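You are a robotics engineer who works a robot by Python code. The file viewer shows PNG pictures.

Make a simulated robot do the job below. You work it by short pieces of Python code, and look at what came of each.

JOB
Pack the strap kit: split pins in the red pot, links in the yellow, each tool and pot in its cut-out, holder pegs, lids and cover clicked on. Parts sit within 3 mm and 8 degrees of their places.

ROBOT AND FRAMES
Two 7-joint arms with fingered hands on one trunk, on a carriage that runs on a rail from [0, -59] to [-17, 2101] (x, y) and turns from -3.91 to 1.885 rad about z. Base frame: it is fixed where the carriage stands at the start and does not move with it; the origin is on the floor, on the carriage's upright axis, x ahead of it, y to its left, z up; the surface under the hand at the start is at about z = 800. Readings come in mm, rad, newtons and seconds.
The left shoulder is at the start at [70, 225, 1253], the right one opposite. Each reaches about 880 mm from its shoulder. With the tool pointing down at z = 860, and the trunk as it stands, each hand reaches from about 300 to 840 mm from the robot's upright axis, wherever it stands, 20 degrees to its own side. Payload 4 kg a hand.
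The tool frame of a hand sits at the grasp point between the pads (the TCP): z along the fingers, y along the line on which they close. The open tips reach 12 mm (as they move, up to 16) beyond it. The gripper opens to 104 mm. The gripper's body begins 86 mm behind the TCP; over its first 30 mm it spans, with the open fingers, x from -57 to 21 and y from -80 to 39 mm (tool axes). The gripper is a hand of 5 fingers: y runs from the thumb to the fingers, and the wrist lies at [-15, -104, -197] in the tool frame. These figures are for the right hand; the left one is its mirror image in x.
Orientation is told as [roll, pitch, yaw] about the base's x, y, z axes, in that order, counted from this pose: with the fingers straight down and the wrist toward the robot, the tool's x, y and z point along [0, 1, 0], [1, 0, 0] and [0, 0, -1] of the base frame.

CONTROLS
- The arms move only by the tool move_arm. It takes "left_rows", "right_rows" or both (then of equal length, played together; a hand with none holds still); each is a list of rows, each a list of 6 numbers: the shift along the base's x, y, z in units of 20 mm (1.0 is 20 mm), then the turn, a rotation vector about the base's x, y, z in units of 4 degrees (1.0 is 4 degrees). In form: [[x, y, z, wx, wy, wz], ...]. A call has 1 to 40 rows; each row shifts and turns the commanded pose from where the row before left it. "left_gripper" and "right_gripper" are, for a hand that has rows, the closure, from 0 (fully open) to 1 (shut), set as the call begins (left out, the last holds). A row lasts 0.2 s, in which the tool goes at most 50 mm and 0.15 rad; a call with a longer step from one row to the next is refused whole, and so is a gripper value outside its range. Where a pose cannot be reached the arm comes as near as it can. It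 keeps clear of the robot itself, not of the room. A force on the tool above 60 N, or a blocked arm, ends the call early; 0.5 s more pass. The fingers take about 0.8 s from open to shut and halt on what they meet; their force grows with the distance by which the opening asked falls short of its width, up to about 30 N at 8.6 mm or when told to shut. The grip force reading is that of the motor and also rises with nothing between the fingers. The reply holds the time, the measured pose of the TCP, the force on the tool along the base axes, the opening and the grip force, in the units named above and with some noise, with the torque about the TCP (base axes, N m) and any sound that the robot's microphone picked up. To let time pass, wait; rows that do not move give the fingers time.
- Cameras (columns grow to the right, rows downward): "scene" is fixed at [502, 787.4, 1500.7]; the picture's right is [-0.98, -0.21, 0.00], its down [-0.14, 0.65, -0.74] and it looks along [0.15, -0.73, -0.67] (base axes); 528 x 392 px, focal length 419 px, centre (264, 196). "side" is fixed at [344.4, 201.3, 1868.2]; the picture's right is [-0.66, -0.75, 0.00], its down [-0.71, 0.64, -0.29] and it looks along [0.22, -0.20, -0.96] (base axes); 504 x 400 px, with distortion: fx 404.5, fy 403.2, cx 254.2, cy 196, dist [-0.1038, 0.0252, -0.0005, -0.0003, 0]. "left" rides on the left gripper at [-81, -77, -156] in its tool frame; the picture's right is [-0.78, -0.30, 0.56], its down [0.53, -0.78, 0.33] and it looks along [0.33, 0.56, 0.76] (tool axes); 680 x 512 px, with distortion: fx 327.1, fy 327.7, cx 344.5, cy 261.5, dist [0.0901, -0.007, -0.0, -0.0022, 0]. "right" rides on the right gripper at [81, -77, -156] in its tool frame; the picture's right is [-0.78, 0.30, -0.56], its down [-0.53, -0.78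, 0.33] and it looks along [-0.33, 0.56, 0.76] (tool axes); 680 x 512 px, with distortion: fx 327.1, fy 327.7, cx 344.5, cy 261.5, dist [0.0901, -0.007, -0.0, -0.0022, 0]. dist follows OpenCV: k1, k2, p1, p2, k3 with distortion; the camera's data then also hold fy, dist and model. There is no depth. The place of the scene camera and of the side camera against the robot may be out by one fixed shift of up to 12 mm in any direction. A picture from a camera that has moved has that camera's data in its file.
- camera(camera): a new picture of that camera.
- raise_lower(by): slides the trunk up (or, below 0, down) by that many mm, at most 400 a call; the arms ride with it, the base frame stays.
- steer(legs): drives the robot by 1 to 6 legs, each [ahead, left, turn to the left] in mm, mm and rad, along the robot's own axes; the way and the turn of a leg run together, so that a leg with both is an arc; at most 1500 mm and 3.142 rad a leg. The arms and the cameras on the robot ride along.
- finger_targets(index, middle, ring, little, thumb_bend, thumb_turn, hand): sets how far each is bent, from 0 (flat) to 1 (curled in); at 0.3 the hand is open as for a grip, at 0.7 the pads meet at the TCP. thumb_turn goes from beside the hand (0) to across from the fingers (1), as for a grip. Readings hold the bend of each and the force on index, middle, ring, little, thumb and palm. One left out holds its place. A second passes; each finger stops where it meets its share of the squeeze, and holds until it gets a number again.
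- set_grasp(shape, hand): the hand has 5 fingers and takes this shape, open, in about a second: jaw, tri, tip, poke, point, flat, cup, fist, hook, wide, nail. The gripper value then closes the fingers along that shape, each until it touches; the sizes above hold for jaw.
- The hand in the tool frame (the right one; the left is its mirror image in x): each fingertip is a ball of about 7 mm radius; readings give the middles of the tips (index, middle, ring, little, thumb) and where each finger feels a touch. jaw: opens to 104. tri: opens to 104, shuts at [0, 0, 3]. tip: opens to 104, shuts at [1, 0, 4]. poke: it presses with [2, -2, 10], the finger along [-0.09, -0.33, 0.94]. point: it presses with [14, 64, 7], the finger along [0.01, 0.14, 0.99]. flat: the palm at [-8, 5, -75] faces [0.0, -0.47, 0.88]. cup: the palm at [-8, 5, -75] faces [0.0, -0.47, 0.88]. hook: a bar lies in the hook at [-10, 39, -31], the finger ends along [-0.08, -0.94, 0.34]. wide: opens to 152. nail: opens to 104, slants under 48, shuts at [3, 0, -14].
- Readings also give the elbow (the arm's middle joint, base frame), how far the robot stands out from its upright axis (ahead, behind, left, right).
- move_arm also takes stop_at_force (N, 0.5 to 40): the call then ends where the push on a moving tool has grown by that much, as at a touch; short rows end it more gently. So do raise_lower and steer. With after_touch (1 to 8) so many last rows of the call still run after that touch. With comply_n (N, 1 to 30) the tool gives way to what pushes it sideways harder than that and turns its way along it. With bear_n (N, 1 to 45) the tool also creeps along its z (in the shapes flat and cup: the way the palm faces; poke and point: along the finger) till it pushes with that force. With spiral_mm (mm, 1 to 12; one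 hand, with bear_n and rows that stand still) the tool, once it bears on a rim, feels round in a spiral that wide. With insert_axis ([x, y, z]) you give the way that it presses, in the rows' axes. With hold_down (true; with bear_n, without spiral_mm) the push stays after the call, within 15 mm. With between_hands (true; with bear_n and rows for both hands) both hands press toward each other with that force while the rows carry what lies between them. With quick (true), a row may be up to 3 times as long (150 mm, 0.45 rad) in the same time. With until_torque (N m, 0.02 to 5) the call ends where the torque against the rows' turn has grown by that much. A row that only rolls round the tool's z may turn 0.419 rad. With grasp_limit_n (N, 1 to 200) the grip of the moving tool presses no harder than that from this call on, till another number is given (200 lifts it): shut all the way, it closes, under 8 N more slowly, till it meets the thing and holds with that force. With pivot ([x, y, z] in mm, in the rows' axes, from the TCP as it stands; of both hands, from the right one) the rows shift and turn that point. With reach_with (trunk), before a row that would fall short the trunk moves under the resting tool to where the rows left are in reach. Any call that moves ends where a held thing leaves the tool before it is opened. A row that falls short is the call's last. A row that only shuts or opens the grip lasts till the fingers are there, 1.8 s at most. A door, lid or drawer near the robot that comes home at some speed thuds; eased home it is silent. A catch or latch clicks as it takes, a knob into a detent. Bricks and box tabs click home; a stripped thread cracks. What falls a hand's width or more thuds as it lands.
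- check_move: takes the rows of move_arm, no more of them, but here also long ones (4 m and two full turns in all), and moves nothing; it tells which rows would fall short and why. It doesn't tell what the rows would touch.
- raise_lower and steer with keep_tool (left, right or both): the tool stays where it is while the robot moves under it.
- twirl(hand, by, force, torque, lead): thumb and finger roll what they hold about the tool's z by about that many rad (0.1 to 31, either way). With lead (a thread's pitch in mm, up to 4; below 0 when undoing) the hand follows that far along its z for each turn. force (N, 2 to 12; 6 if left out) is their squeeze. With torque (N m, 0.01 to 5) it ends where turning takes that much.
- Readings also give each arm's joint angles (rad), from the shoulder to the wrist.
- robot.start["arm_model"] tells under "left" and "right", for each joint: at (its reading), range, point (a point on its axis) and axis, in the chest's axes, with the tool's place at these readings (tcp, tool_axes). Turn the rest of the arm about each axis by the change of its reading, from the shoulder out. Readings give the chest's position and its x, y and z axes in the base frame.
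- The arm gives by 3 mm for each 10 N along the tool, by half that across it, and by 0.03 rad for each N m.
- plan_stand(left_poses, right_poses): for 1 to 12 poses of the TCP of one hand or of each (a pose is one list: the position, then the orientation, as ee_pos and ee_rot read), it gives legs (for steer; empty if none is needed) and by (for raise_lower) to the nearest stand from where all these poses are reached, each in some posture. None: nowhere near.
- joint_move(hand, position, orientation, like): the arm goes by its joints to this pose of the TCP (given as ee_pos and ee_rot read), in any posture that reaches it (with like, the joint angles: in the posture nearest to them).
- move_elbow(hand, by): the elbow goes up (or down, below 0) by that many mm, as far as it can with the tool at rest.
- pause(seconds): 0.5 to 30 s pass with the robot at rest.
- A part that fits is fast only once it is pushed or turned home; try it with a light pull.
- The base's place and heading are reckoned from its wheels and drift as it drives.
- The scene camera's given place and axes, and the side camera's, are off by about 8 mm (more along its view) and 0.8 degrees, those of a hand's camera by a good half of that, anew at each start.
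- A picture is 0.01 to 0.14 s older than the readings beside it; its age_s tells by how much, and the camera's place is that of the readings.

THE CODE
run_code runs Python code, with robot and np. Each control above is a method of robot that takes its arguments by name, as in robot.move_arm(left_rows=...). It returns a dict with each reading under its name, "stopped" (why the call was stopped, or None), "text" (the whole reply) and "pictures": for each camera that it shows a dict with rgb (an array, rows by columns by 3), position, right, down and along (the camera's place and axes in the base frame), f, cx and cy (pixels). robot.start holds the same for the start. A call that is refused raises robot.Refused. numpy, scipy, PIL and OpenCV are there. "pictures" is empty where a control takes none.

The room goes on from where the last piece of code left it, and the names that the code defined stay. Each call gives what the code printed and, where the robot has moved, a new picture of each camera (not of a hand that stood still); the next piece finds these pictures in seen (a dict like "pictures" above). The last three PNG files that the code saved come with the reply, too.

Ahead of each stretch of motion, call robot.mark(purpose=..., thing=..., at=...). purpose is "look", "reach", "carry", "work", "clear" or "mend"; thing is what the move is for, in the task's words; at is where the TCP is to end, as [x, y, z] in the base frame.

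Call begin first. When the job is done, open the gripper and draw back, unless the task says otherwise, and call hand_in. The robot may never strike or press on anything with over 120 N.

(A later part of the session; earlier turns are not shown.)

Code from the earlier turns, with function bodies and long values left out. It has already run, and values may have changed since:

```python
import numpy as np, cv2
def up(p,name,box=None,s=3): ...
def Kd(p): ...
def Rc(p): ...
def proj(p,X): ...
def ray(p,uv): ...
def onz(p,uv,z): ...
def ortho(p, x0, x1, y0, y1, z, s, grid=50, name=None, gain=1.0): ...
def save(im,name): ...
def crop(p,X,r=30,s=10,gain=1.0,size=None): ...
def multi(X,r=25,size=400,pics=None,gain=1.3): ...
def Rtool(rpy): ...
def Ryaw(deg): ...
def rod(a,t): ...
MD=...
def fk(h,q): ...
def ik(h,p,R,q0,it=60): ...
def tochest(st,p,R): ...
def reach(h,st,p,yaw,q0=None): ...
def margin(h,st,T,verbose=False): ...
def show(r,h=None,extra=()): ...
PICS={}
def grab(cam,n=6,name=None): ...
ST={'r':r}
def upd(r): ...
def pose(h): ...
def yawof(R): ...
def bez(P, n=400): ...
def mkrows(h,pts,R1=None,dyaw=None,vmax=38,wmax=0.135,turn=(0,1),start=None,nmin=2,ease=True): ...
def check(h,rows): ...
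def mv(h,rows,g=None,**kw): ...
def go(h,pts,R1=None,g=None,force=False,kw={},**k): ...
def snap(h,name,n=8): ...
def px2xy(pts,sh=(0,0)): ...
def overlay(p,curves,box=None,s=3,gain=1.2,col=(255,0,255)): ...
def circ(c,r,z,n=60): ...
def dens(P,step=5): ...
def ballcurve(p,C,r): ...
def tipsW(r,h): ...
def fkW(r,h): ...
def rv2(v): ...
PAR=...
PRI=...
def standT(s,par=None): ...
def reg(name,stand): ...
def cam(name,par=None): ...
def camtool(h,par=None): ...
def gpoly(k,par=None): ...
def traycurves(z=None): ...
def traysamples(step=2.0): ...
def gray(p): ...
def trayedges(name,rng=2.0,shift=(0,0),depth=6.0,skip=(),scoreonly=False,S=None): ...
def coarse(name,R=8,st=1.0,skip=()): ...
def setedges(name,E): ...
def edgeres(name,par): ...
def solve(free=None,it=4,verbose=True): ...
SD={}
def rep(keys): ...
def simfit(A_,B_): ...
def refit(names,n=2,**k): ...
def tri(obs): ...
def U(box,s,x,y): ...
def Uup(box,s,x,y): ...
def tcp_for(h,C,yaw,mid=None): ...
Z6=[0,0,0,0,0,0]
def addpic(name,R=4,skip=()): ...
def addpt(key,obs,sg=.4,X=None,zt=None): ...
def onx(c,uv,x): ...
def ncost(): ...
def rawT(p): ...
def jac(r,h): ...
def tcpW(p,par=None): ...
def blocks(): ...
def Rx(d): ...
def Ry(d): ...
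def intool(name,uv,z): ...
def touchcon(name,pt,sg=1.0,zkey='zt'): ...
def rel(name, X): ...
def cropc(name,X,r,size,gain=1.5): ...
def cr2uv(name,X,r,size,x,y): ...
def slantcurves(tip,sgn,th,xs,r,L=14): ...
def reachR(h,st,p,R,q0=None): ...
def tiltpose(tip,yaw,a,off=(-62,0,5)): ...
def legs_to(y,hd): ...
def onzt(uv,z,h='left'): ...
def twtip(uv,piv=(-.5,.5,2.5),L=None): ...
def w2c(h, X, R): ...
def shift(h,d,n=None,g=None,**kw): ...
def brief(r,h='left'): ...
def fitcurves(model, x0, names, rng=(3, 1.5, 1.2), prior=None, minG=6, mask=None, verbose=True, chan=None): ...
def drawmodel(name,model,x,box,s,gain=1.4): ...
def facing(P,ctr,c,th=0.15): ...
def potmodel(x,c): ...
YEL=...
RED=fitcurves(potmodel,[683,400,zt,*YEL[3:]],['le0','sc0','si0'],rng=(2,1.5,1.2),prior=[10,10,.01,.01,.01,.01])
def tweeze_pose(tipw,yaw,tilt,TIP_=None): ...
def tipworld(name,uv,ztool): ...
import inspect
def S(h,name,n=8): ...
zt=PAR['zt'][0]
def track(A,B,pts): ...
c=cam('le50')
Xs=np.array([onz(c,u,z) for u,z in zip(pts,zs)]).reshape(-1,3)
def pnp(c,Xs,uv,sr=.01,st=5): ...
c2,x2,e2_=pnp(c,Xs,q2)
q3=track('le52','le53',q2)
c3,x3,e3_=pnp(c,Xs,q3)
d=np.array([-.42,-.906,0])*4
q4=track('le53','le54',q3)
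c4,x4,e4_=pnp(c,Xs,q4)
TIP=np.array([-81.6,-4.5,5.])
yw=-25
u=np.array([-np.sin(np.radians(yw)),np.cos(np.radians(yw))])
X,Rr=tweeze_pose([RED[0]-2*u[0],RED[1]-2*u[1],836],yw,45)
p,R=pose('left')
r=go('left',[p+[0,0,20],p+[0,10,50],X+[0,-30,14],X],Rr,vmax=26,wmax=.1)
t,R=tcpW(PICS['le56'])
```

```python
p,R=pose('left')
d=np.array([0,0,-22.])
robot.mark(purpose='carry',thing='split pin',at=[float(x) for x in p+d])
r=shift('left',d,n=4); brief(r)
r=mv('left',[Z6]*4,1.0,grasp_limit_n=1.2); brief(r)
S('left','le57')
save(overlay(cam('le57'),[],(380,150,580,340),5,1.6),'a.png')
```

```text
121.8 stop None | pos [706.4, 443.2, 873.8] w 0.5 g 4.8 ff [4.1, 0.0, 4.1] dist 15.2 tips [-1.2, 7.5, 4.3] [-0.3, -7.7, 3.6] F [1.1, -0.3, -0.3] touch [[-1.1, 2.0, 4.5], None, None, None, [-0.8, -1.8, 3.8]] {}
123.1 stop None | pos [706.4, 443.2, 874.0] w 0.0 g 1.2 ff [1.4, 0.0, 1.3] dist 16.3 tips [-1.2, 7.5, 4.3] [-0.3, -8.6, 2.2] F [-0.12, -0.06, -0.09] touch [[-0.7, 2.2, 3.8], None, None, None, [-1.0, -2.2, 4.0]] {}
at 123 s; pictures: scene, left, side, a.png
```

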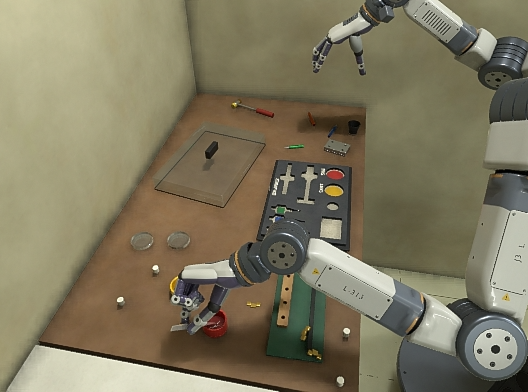

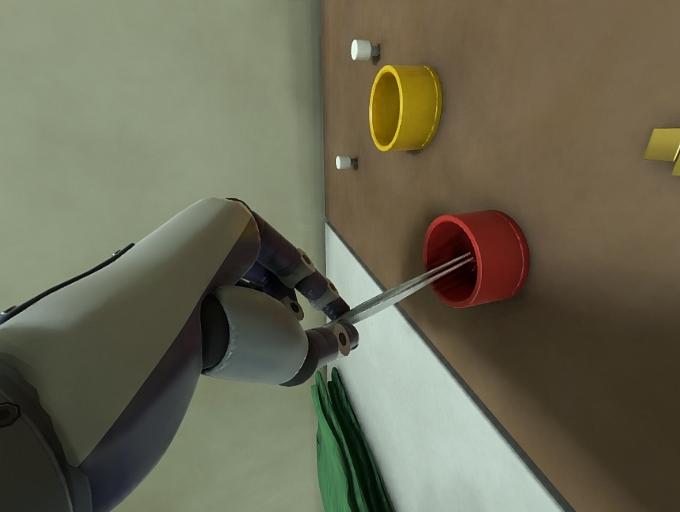

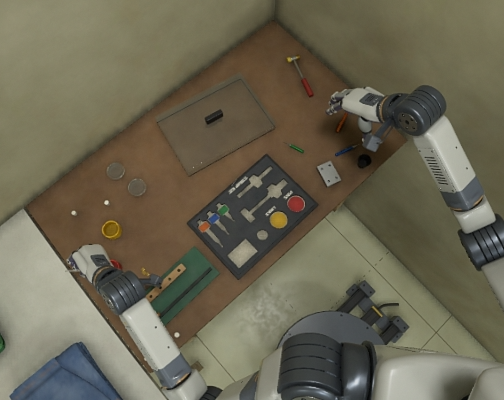

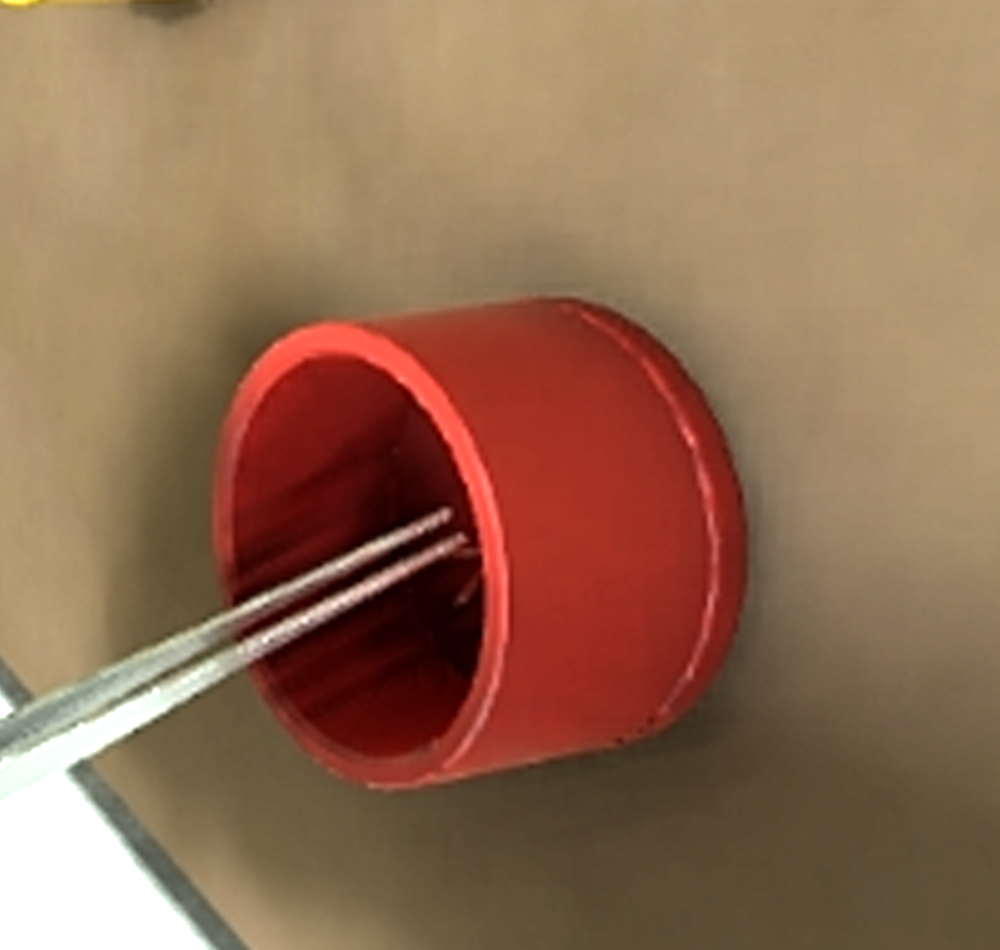

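```python
X3=np.array([656.5,1,zt+8.3]); X4=np.array([570,73,816.5])
for X_ in (X3,X4):
    L=[]
    for n in PICS:
        if 'stand' not in PICS[n]: continue
        try: c=cam(n)
        except Exception as e: continue
        v=X_-c['position']; 
        if v@c['along']<30: continue
        uv=proj(c,X_).ravel(); H,W=c['rgb'].shape[:2]
        if 10<uv[0]<W-10 and 10<uv[1]<H-10 and (v@c['along'])/np.linalg.norm(v)>.55: L.append((round(np.linalg.norm(v)),n,c['position'].round().tolist()))
    print(sorted(L)[:14])
print(PAR['eb'],PAR['zf'],gpoly('gr').round(1).tolist())
```

```text
[(236, 'le15', [589.0, 79.0, 1023.0]), (279, 'le2', [575.0, 173.0, 1015.0]), (349, 'le8', [633.0, 322.0, 946.0]), (350, 'le7', [633.0, 322.0, 946.0]), (350, 'le9', [633.0, 323.0, 947.0]), (353, 'le6', [632.0, 321.0, 956.0]), (369, 'le11', [657.0, 344.0, 946.0]), (369, 'le12', [658.0, 344.0, 945.0]), (373, 'le10', [656.0, 347.0, 950.0]), (378, 'le13', [658.0, 344.0, 971.0]), (382, 'le14', [658.0, 347.0, 971.0]), (403, 'le35', [704.0, 368.0, 969.0]), (405, 'le28', [704.0, 365.0, 983.0]), (408, 'le34', [704.0, 367.0, 984.0])]
[(207, 'le15', [589.0, 79.0, 1023.0]), (288, 'le7', [633.0, 322.0, 946.0]), (288, 'le8', [633.0, 322.0, 946.0]), (289, 'le9', [633.0, 323.0, 947.0]), (292, 'le6', [632.0, 321.0, 956.0]), (324, 'le13', [658.0, 344.0, 971.0]), (327, 'le14', [658.0, 347.0, 971.0]), (443, 'le1', [402.0, 52.0, 1226.0]), (463, 'le0', [378.0, 175.0, 1225.0]), (998, 'sc0', [499.0, 789.0, 1508.0]), (998, 'sc1', [499.0, 789.0, 1508.0]), (998, 'sc3', [499.0, 789.0, 1508.0]), (998, 'sc4', [499.0, 789.0, 1508.0]), (1081, 'si0', [344.0, 201.0, 1866.0])]
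[ 0.17473627 -0.03784453  0.00572344 -0.01629947] [818.01179112] [[639.4, 82.7], [640.0, 71.3], [628.6, 70.9], [624.8, 62.3], [604.8, 61.7], [600.4, 70.3], [592.9, 70.1], [578.7, 73.5], [567.5, 72.2], [566.7, 76.0], [578.3, 77.2], [592.4, 81.7], [600.2, 82.0], [603.9, 90.6], [624.0, 91.2], [628.1, 82.8]]
at 123 s; pictures: none, as the robot has not moved
```

```python
save(ortho(cam('le15'),440,680,-135,185,818,3.2,50,gain=1.5),'a.png')
save(np.hstack([ortho(cam(n),635,675,-25,30,zt+8,10,10,gain=1.8) for n in ('le15','le2')]),'b.png')
save(np.vstack([np.hstack([cropc(n,X4,22,400,1.8) for n in ('le15','le7','le14')]),np.hstack([cropc(n,X4,22,400,1.8) for n in ('le1','le0','le6')])]),'c.png')
```

```text
at 123 s; pictures: a.png, b.png, c.png
```

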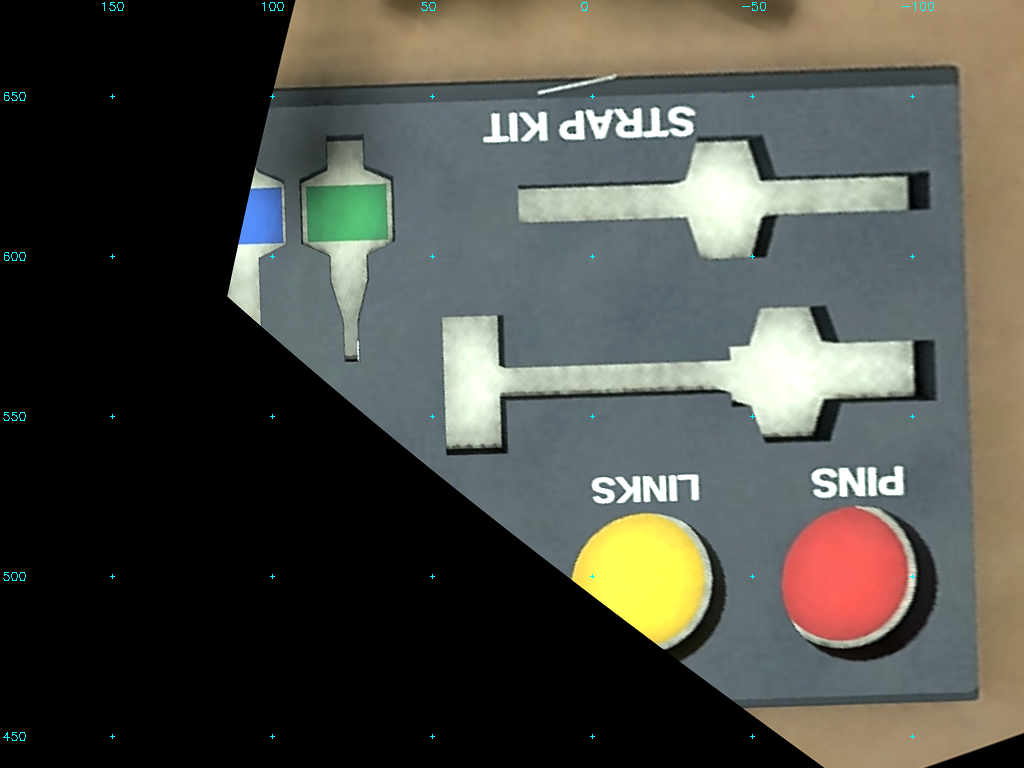

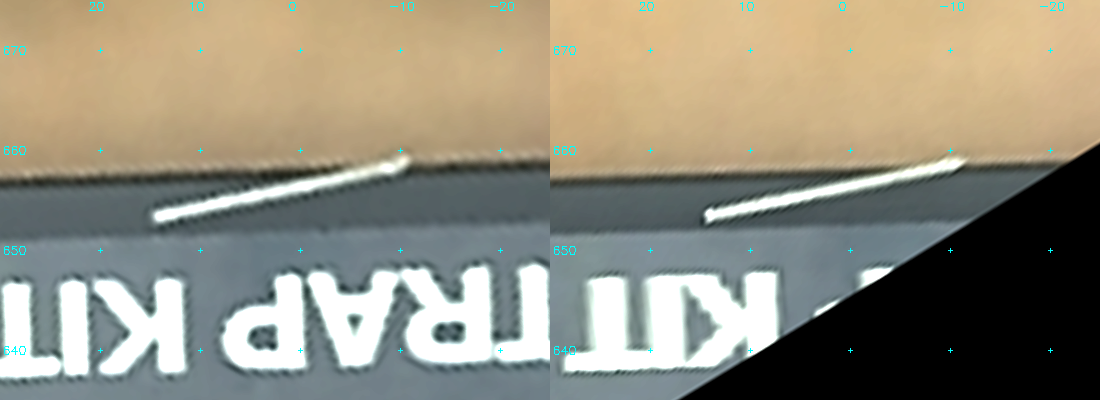

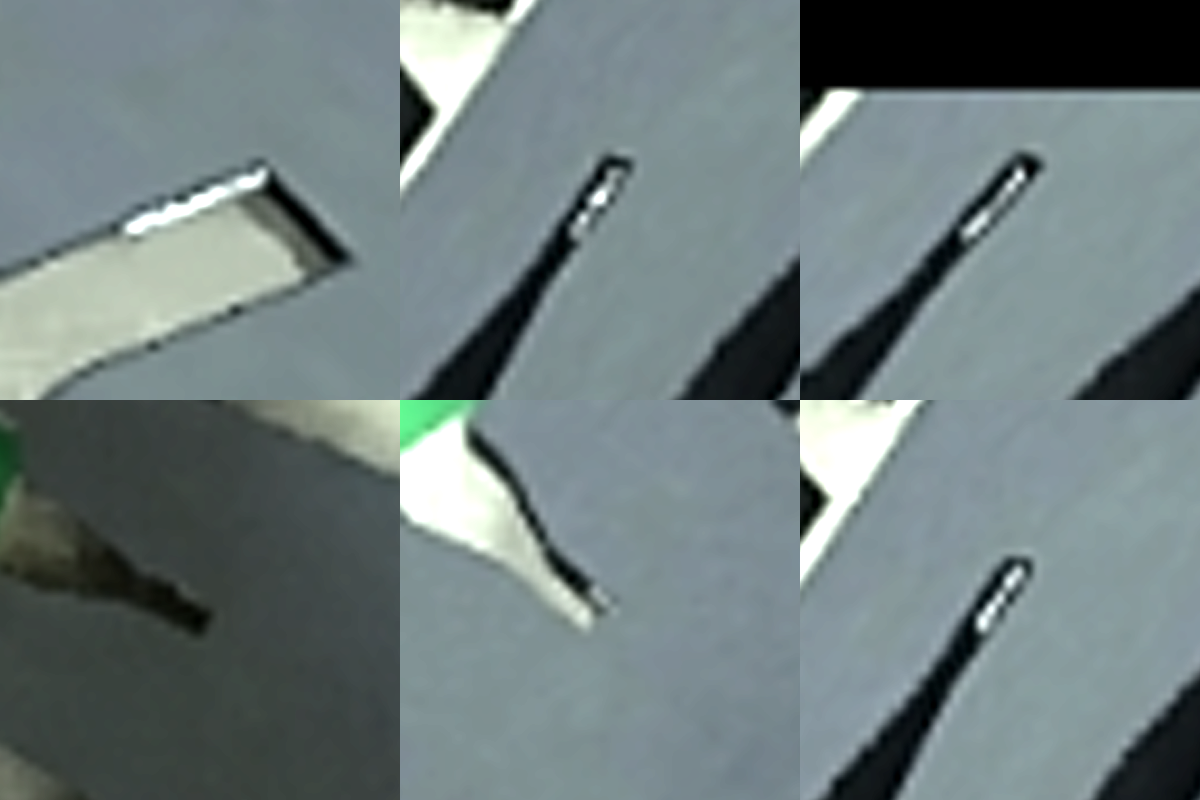

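```python
TIP=np.array([-81.5,-4.,8.])
q0=ST['r']['left_joint angles']; print(q0, MD['left']['rng'].round(2).tolist())
def twp(tip,yaw,tilt):
    R=Ryaw(yaw)@Ry(tilt); return np.array(tip)-R@TIP,R
for st in [(110,-.92,1190),(110,-.6,1190),(110,-.3,1190),(110,0,1190),(0,-.3,1190),(0,0,1190),(50,-.6,1190)]:
    out=[]
    for tip,yw,tl in [((655,7,811),12.6,45),((655,7,811),0,45),((655,7,811),-167.4,45),((571,73,816),-88,45),((571,73,816),-88,65),((681,399,814),-25,45),((681,399,814),0,45),((681,399,814),-60,45)]:
        p_,R_=twp(tip,yw,tl); m,j,e,q=reachR('left',st,p_,R_,q0); out.append(f'{yw}/{tl}:{m:.2f}(j{j})')
    print(st,out)
for yw in (12.6,5,0,-10):
    X,Rr=tweeze_pose([655,7,813],yw,45)
    p,R=pose('left')
    rows=mkrows('left',[p+[0,0,50],X+[0,0,50],X],Rr); print(yw,check('left',rows)[:300])
```

```text
[-0.565, 0.431, 1.131, 1.906, 0.274, -1.052, -0.49] [[-1.15, 2.97], [-0.4, 2.57], [-2.57, 2.57], [0.03, 2.51], [-2.86, 2.86], [-2.01, 2.01], [-3.0, 3.0]]
(110, -0.92, 1190) ['12.6/45:0.03(j6)', '0/45:0.14(j6)', '-167.4/45:0.47(j7)', '-88/45:0.24(j4)', '-88/65:0.14(j4)', '-25/45:0.58(j1)', '0/45:0.61(j4)', '-60/45:0.16(j1)']
(110, -0.6, 1190) ['12.6/45:0.12(j6)', '0/45:0.23(j6)', '-167.4/45:0.48(j6)', '-88/45:0.39(j4)', '-88/65:0.27(j4)', '-25/45:0.64(j4)', '0/45:0.56(j6)', '-60/45:0.60(j1)']
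(110, -0.3, 1190) ['12.6/45:0.05(j2)', '0/45:0.10(j2)', '-167.4/45:-0.11(j4)', '-88/45:0.60(j4)', '-88/65:0.46(j4)', '-25/45:0.79(j4)', '0/45:0.57(j6)', '-60/45:0.89(j4)']
(110, 0, 1190) ['12.6/45:-0.68(j2)', '0/45:-0.15(j2)', '-167.4/45:-1.31(j4)', '-88/45:0.44(j2)', '-88/65:0.48(j2)', '-25/45:0.70(j2)', '0/45:0.55(j2)', '-60/45:0.94(j4)']
(0, -0.3, 1190) ['12.6/45:0.25(j6)', '0/45:0.30(j2)', '-167.4/45:0.27(j4)', '-88/45:0.52(j4)', '-88/65:0.37(j4)', '-25/45:0.91(j4)', '0/45:0.72(j6)', '-60/45:0.98(j4)']
(0, 0, 1190) ['12.6/45:0.02(j2)', '0/45:0.02(j2)', '-167.4/45:-0.77(j4)', '-88/45:0.74(j2)', '-88/65:0.58(j4)', '-25/45:0.89(j2)', '0/45:0.73(j2)', '-60/45:0.76(j4)']
(50, -0.6, 1190) ['12.6/45:0.12(j6)', '0/45:0.24(j6)', '-167.4/45:0.45(j6)', '-88/45:0.35(j4)', '-88/65:0.23(j4)', '-25/45:0.72(j4)', '0/45:0.66(j6)', '-60/45:0.46(j1)']
12.6 every row is in reach
left fingertips at the last pose, as now bent (base frame): [[652.0, 62.0, 871.0], [649.0, 28.0, 916.0], [645.0, 34.0, 934.0], [643.0, 38.0, 947.0], [636.0, 59.0, 872.0]]
5 every row is in reach
left fingertips at the last pose, as now bent (base frame): [[659.0, 62.0, 871.0], [652.0, 29.0, 917.0], [648.0, 35.0, 934.0], [647.0, 39.0, 947.0], [643.0, 61.0, 873.0]]
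0 every row is in reach
left fingertips at the last pose, as now bent (base frame): [[663.0, 61.0, 871.0], [653.0, 29.0, 916.0], [650.0, 35.0, 934.0], [649.0, 39.0, 947.0], [647.0, 61.0, 872.0]]
-10 every row is in reach
left fingertips at the last pose, as now bent (base frame): [[673.0, 58.0, 871.0], [658.0, 28.0, 917.0], [656.0, 35.0, 934.0], [656.0, 39.0, 947.0], [657.0, 61.0, 873.0]]
at 123 s; pictures: scene, side
```

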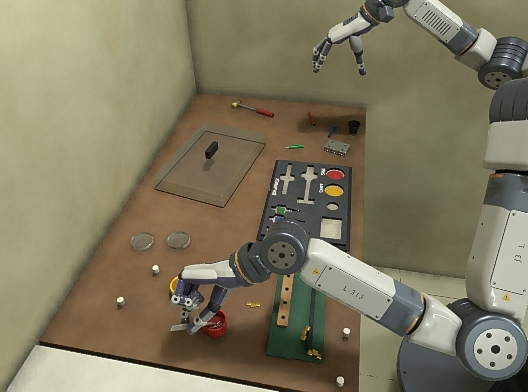

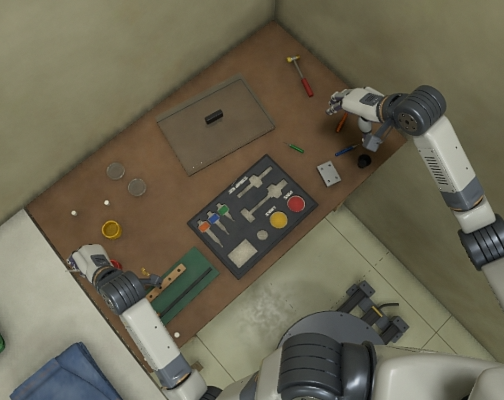

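```python
TIP=np.array([-81.5,-4.,8.])
X,Rr=tweeze_pose([655.8,4,zt+7+16],-167.4,45)
p,R=pose('left')
pts=[p+[2,4,22],p+[0,0,48],np.array([690,330,935]),np.array([680,120,935]),X+[0,5,25],X]
rows=mkrows('left',pts,Rr,dyaw=-142.4,vmax=32,wmax=.125,turn=(.1,.92)); print(len(rows),check('left',rows)[:200])
robot.mark(purpose='reach',thing='split pin',at=[float(x) for x in X])
assert check('left',rows).startswith('every')
r=mv('left',rows,1.0,grasp_limit_n=1.05); brief(r)
S('left','le58')
save(overlay(cam('le58'),traycurves()+[np.array([[653.6,14,zt+8.3],[659.3,-11.5,zt+8.3]])],(340,0,680,512),2.2,1.3),'a.png')
save(overlay(cam('le58'),[],(440,220,530,300),11,1.5),'b.png')
```

```text
25 every row is in reach
left fingertips at the last pose, as now bent (base frame): [[653.0, -52.0, 883.0], [656.0, -18.0, 928.0], [660.0, -24.0, 946.0], [662.0, -28.0, 958.0], [669.0, -48.0, 884.0]]
128.5 stop None | pos [659.6, -47.5, 886.0] w 0.0 g 1.6 ff [1.3, 0.0, 1.3] dist 16.3 tips [-1.2, 7.5, 4.3] [-0.3, -8.6, 2.2] F [0.7, 0.3, 0.3] touch [[-0.6, 1.3, 3.8], None, None, None, [-1.7, -1.3, 3.9]] {}
at 129 s; pictures: scene, left, side, a.png, b.png
```

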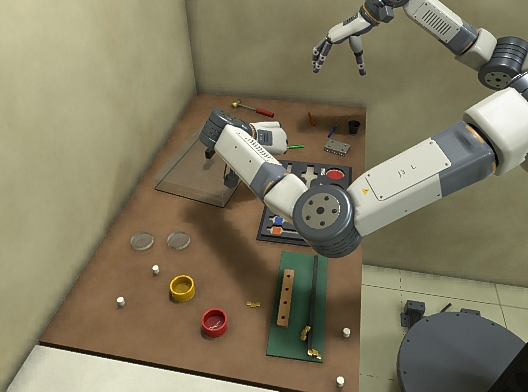

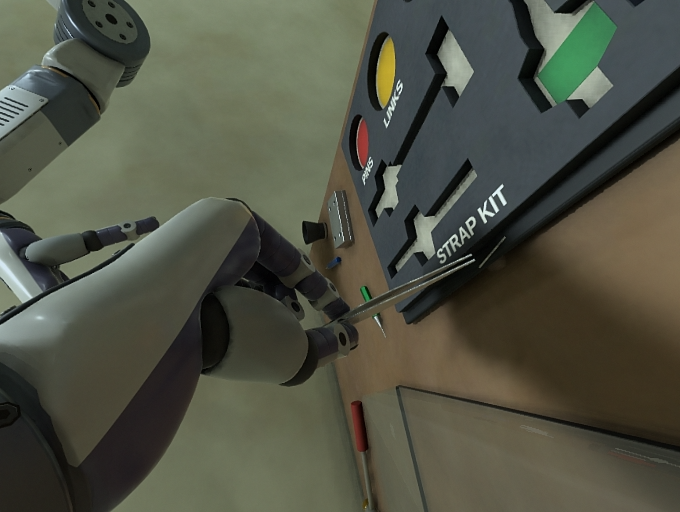

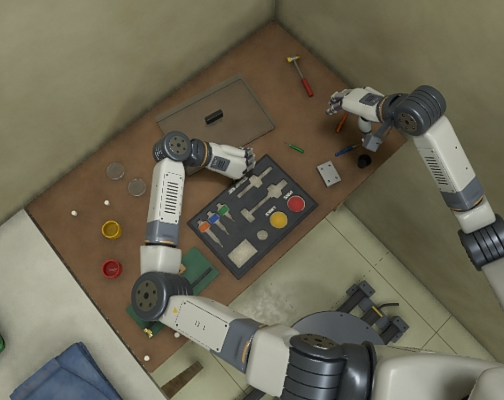

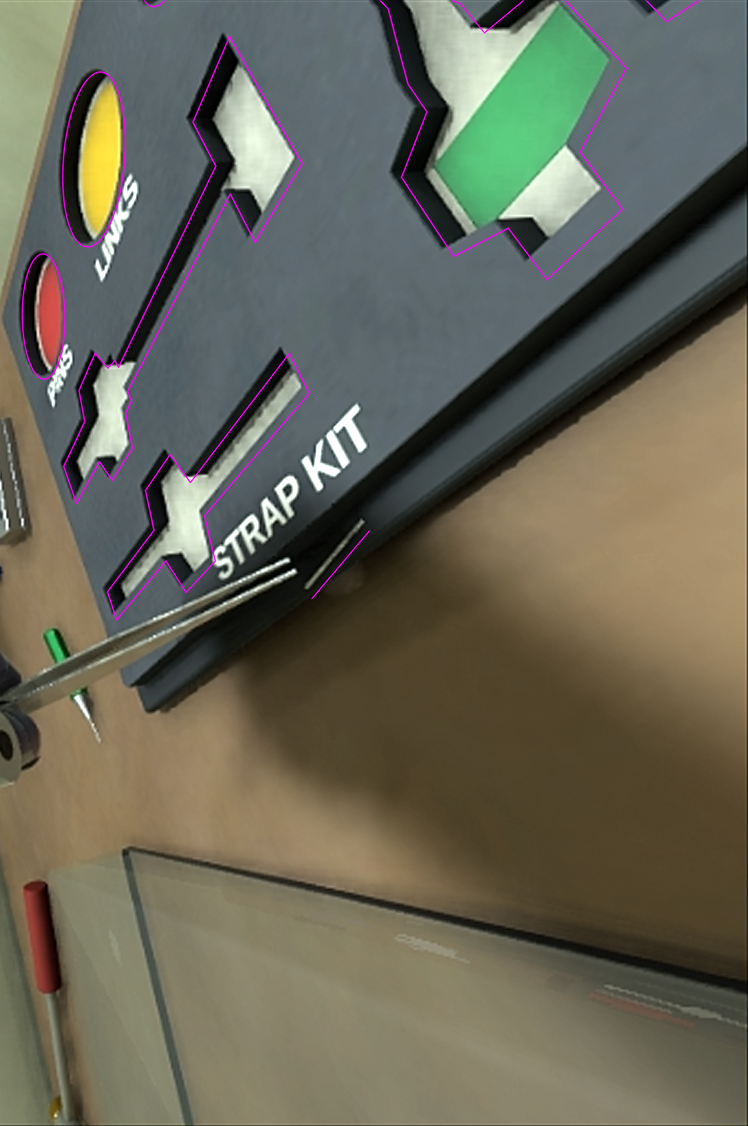

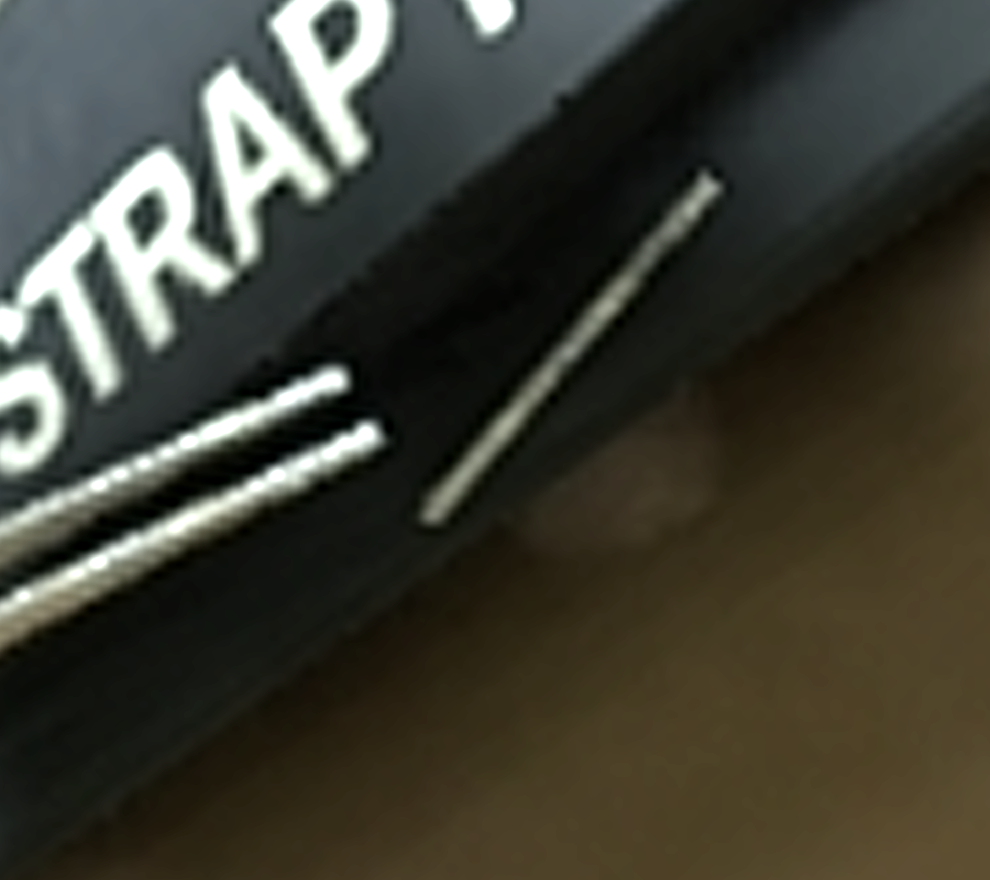

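```python
PRI['n_le58']=(np.zeros(6),np.r_[[2.]*3,[.006]*3])
addpic('le58',R=12); solve(free=['n_le58'],it=3,verbose=False); print(PAR['n_le58'].round(4))
addpic('le58',R=2); solve(free=['n_le58'],it=3,verbose=False); print(PAR['n_le58'].round(4))
save(overlay(cam('le58'),traycurves()+[np.array([[653.6,14,zt+8.3],[659.3,-11.5,zt+8.3]])],(340,0,680,330),3,1.3),'a.png')
# camera height in le54 from pots + tray corner
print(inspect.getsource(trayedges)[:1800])
```

```text
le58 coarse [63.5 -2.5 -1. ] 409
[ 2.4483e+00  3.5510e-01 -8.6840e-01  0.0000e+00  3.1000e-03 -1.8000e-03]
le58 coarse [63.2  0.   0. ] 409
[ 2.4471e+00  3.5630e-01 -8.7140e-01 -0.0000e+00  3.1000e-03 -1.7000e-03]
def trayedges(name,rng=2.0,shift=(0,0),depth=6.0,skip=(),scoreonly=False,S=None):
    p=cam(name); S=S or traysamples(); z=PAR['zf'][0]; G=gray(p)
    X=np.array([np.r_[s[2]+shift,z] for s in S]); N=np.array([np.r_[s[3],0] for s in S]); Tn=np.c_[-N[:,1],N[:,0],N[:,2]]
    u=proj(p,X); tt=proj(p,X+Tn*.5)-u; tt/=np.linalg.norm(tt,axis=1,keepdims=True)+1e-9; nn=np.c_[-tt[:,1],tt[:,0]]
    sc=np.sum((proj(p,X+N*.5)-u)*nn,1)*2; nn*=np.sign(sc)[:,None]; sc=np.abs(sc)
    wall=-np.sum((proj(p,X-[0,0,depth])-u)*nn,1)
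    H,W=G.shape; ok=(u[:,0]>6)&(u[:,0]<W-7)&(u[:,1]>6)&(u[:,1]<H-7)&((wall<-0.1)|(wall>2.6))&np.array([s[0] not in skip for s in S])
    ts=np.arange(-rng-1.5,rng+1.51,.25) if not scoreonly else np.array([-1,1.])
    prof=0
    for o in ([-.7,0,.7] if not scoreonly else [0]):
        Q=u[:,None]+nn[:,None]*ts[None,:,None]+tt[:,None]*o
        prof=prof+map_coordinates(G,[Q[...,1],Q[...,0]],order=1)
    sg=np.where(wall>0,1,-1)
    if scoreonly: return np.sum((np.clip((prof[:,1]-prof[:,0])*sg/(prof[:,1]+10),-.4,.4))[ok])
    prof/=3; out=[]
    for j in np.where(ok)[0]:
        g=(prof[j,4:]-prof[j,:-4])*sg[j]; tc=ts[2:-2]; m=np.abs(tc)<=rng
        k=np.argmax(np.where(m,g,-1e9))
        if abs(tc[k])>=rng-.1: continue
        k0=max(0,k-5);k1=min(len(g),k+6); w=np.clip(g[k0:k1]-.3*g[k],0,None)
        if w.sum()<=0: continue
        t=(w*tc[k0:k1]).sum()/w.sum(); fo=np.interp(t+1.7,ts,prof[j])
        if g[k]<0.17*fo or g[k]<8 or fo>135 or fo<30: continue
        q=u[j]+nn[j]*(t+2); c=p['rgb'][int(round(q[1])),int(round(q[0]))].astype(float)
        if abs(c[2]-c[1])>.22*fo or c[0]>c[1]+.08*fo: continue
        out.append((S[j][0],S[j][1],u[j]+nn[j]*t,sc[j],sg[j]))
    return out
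at 129 s; pictures: a.png
```

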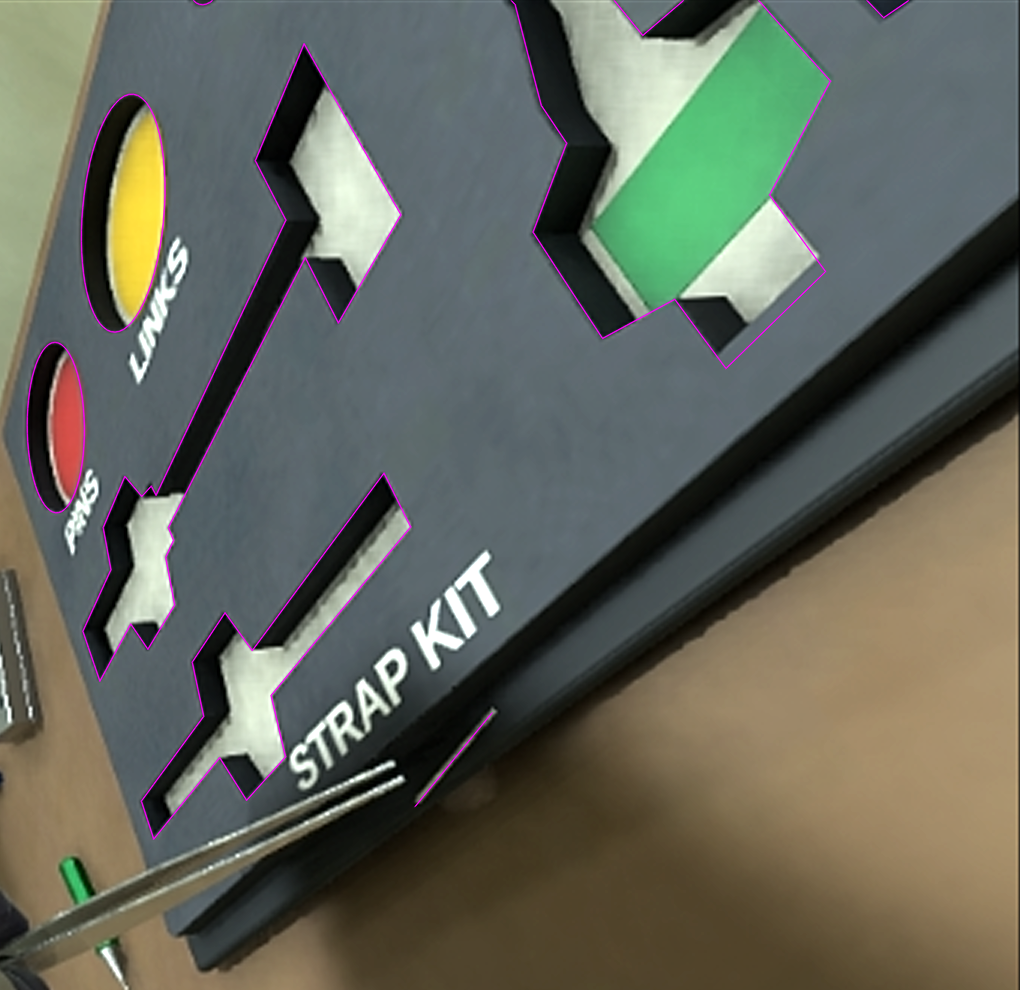

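```python
for n in ('le54','le53','le50'):
    PRI['n_'+n]=(np.zeros(6),np.r_[[2.]*3,[.004]*3])
    try:
        addpic(n,R=6); solve(free=['n_'+n],it=3,verbose=False); addpic(n,R=2); solve(free=['n_'+n],it=3,verbose=False); print(n,PAR['n_'+n].round(4),SD['n_'+n].round(4))
    except Exception as e: print(n,e)
bx=(445,225)
print(intool('le54',[U(bx,10,217,247),U(bx,10,253,315)],zt+.6))
print(intool('le54',[U(bx,10,312,148),U(bx,10,100,466)],zt+.6))
print(intool('le53',[U(bx,10,482,92),U(bx,10,243,415)],zt+.6))
for z in (4,6,8,10,12): print(z,onzt(U(bx,10,275,334),z).round(1), onzt(np.array([472.5,256.8]),z).round(1))
save(overlay(cam('le54'),traycurves()+[c[0] for c in potmodel(RED,cam('le54'))]+[c[0] for c in potmodel(YEL,cam('le54'))],(340,0,680,512),2.2,1.5),'a.png')
```

```text
le54 coarse [ 3.  -0.5  0.5] 17
le54 coarse [3.1 0.  0. ] 17
le54 [ 9.380e-02 -6.722e-01  5.245e-01 -3.000e-04  0.000e+00  3.000e-04] [0.6596 0.3207 0.7289 0.0038 0.0039 0.0034]
le53 coarse [ 1.8 -1.   0. ] 12
le53 coarse [1.8 0.  0. ] 11
le53 [ 4.940e-02 -9.410e-02  7.437e-01 -5.000e-04  1.000e-04  0.000e+00] [0.7268 0.3521 0.9176 0.0038 0.0039 0.0036]
le50 coarse [ 1.7 -2.5 -0.5] 11
le50 coarse [1.8 0.  0. ] 11
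le50 [ 1.4021e+00  5.7650e-01  1.1651e+00 -3.0000e-04  3.0000e-04 -0.0000e+00] [0.6462 0.3486 0.7977 0.0038 0.0039 0.0035]
(array([[-81.6,  -2.6,   1.6],
       [-81.3,  -6.5,   2. ]]), array([[677.4, 215.7, 803.1],
       [674. , 217.8, 803.1]]))
(array([[-87.7,  -3.7,  -4.4],
       [-70.5,  -4.6,  12.8]]), array([[672.7, 208.4, 803.1],
       [682.3, 230.8, 803.1]]))
(array([[-95. ,  -4.3,  -1.8],
       [-77.7,  -4.8,  15.6]]), array([[672.6, 208.4, 803.1],
       [682.7, 230.8, 803.1]]))
4 [-81.6  -7.    4. ] [-82.   -6.3   4. ]
6 [-81.5  -6.1   6. ] [-81.9  -5.4   6. ]
8 [-81.4  -5.2   8. ] [-81.9  -4.4   8. ]
10 [-81.4  -4.3  10. ] [-81.8  -3.5  10. ]
12 [-81.3  -3.4  12. ] [-81.7  -2.6  12. ]
at 129 s; pictures: a.png
```

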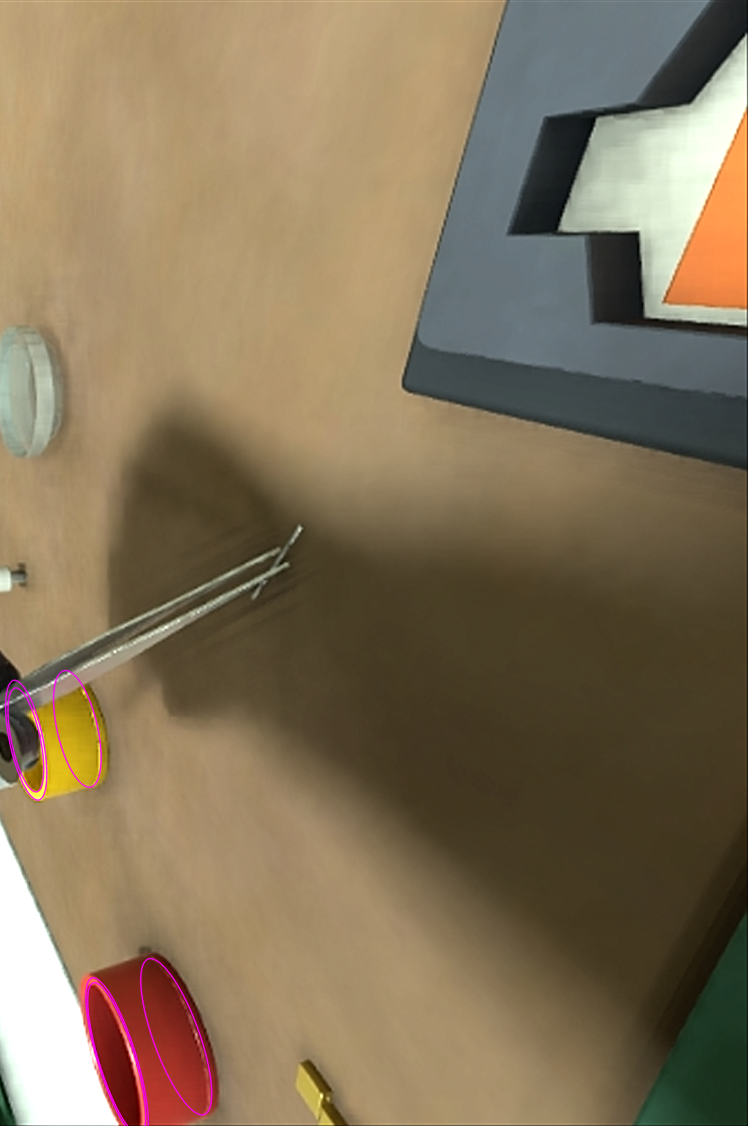

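```python
bx=(440,220)
e=intool('le58',[U(bx,11,712,183),U(bx,11,430,517)],zt+8.3)[1]; print(e)
P3=e.copy(); a3=(e[1]-e[0])/np.linalg.norm(e[1]-e[0]); print(np.degrees(np.arctan2(a3[1],a3[0])))
tw_,Tt=tipworld('le58',np.array([472.5,256.8]),9.0); print(tw_,Tt)
tgt=e[0]+a3*11+[0,0,4]
d=(tgt-tw_)@standT('s2')[0]; print(d)
p,R=pose('left')
robot.mark(purpose='reach',thing='split pin',at=[float(x) for x in p+d])
r=mv('left',[list(np.r_[d[:2]*.7/20,d[2]*.4/20,0,0,0]),list(np.r_[d[:2]*.3/20,d[2]*.4/20,0,0,0]),[0,0,d[2]*.2/20,0,0,0]],1.0,grasp_limit_n=1.0); brief(r)
def SR(h,name,R=5,skip=()):
    S(h,name); PRI['n_'+name]=(np.zeros(6),np.r_[[2.5]*3,[.006]*3])
    addpic(name,R=R,skip=skip); solve(free=['n_'+name],it=3,verbose=False); addpic(name,R=1,skip=skip); solve(free=['n_'+name],it=3,verbose=False); print(name,PAR['n_'+name].round(4))
SR('left','le59')
save(overlay(cam('le59'),[],(440,220,510,290),13,1.8),'b.png')
```

```text
[[653.5  14.7 810.8]
 [658.8 -10.3 810.8]]
-78.03051362693189
[657.58303018   4.39431922 824.42666711] [-81.82327142  -3.98318822   9.        ]
[-1.80224393 -0.45312835 -9.62666711]
129.4 stop None | pos [657.9, -48.8, 877.2] w 0.2 g 0.7 ff [1.3, 0.0, 1.3] dist 16.3 tips [-1.2, 7.5, 4.3] [-0.3, -8.6, 2.2] F [-0.1, -0.1, -0.5] touch [[-1.5, 1.9, 4.1], None, None, None, [-1.0, -2.2, 3.2]] {}
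le59 coarse [62.1 -2.  -1. ] 408
le59 coarse [62.1  0.5  0. ] 408
le59 [ 1.7871e+00  5.3420e-01 -1.1544e+00  5.0000e-04  2.3000e-03 -7.0000e-04]
at 129 s; pictures: scene, left, side, b.png
```

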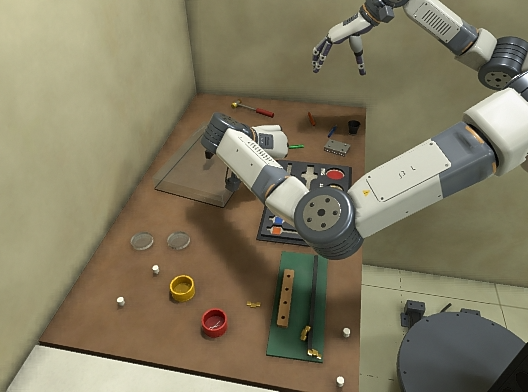

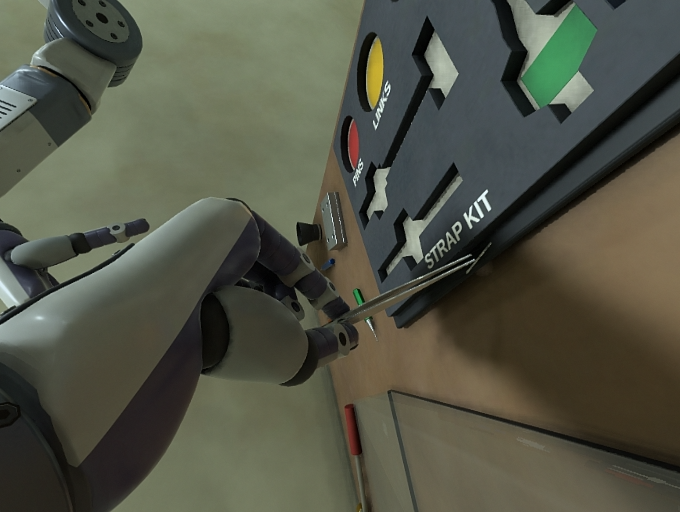

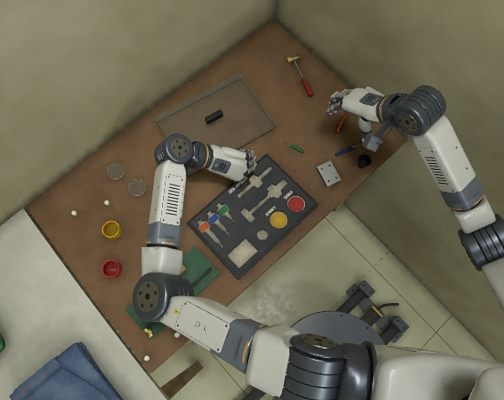

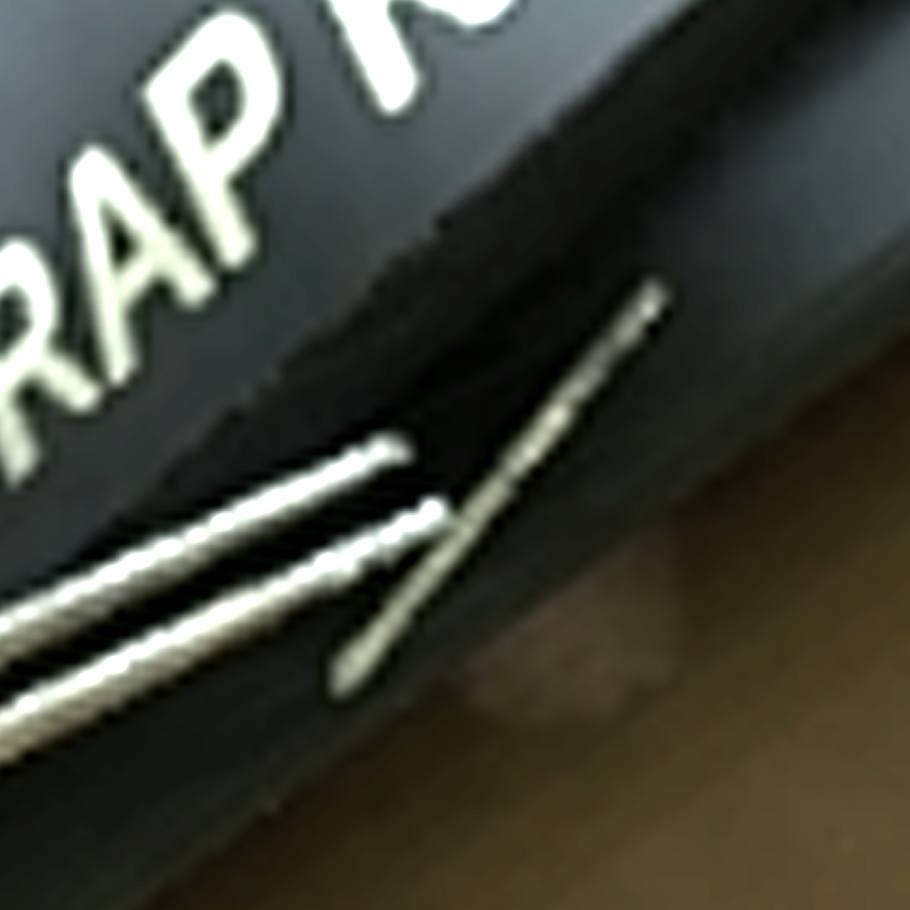

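```python
bx=(440,220)
e=intool('le59',[U(bx,13,655,295),U(bx,13,340,685)],zt+8.3)[1]; print(e)
a3=(e[1]-e[0])/np.linalg.norm(e[1]-e[0]); n3=np.array([-a3[1],a3[0],0]); print(n3)
for z in (5,7,9,11,13):
    o=[]
    for uv in (U(bx,13,397,450),U(bx,13,436,513)):
        w,Tt=tipworld('le59',uv,z); o.append([(w-e[0])@a3,(w-e[0])@n3,w[2]-e[0][2],Tt[1]])
    print(z,np.round(o,1).tolist())
```

```text
[[653.5  14.6 810.8]
 [658.8 -10.2 810.8]]
[0.97791768 0.20899047 0.        ]
5 [[8.0, -0.1, 6.7, -4.3], [8.1, 2.9, 6.8, -7.3]]
7 [[9.5, -1.0, 5.3, -3.3], [9.5, 2.0, 5.4, -6.4]]
9 [[11.0, -2.0, 4.0, -2.4], [11.0, 1.2, 4.0, -5.5]]
11 [[12.4, -2.9, 2.6, -1.5], [12.5, 0.3, 2.7, -4.6]]
13 [[13.9, -3.8, 1.2, -0.5], [13.9, -0.6, 1.3, -3.7]]
at 129 s; pictures: none, as the robot has not moved
```

```python
p,R=pose('left')
d=n3*.8+[0,0,-5.3]
robot.mark(purpose='reach',thing='split pin',at=[float(x) for x in p+d])
r=mv('left',[list(np.r_[d[:2]/20,-1.5/20,0,0,0]),[0,0,-2.3/20,0,0,0],[0,0,-1.5/20,0,0,0]]); brief(r)
SR('left','le60')
print(tcpW(PICS['le60'])[0]-tcpW(PICS['le59'])[0])
save(np.hstack([overlay(cam(n),[],(445,230,500,285),11,1.8) for n in ('le59','le60')]),'a.png')
```

```text
130.4 stop None | pos [658.4, -48.5, 871.0] w 0.2 g 0.7 ff [1.4, 0.0, 1.3] dist 16.3 tips [-1.2, 7.5, 4.3] [-0.3, -8.6, 2.2] F [-0.1, 0.5, 0.5] touch [[-0.6, 1.7, 4.7], None, None, None, [-1.1, -2.1, 2.9]] {}
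le60 coarse [59.8 -2.  -0.5] 403
le60 coarse [60.5  0.   0. ] 403
le60 [ 1.9979e+00  3.6550e-01 -1.5610e-01  8.0000e-04  2.7000e-03 -1.3000e-03]
[ 0.9866158  -0.04167959 -4.81127322]
at 135 s; pictures: scene, left, side, a.png
```

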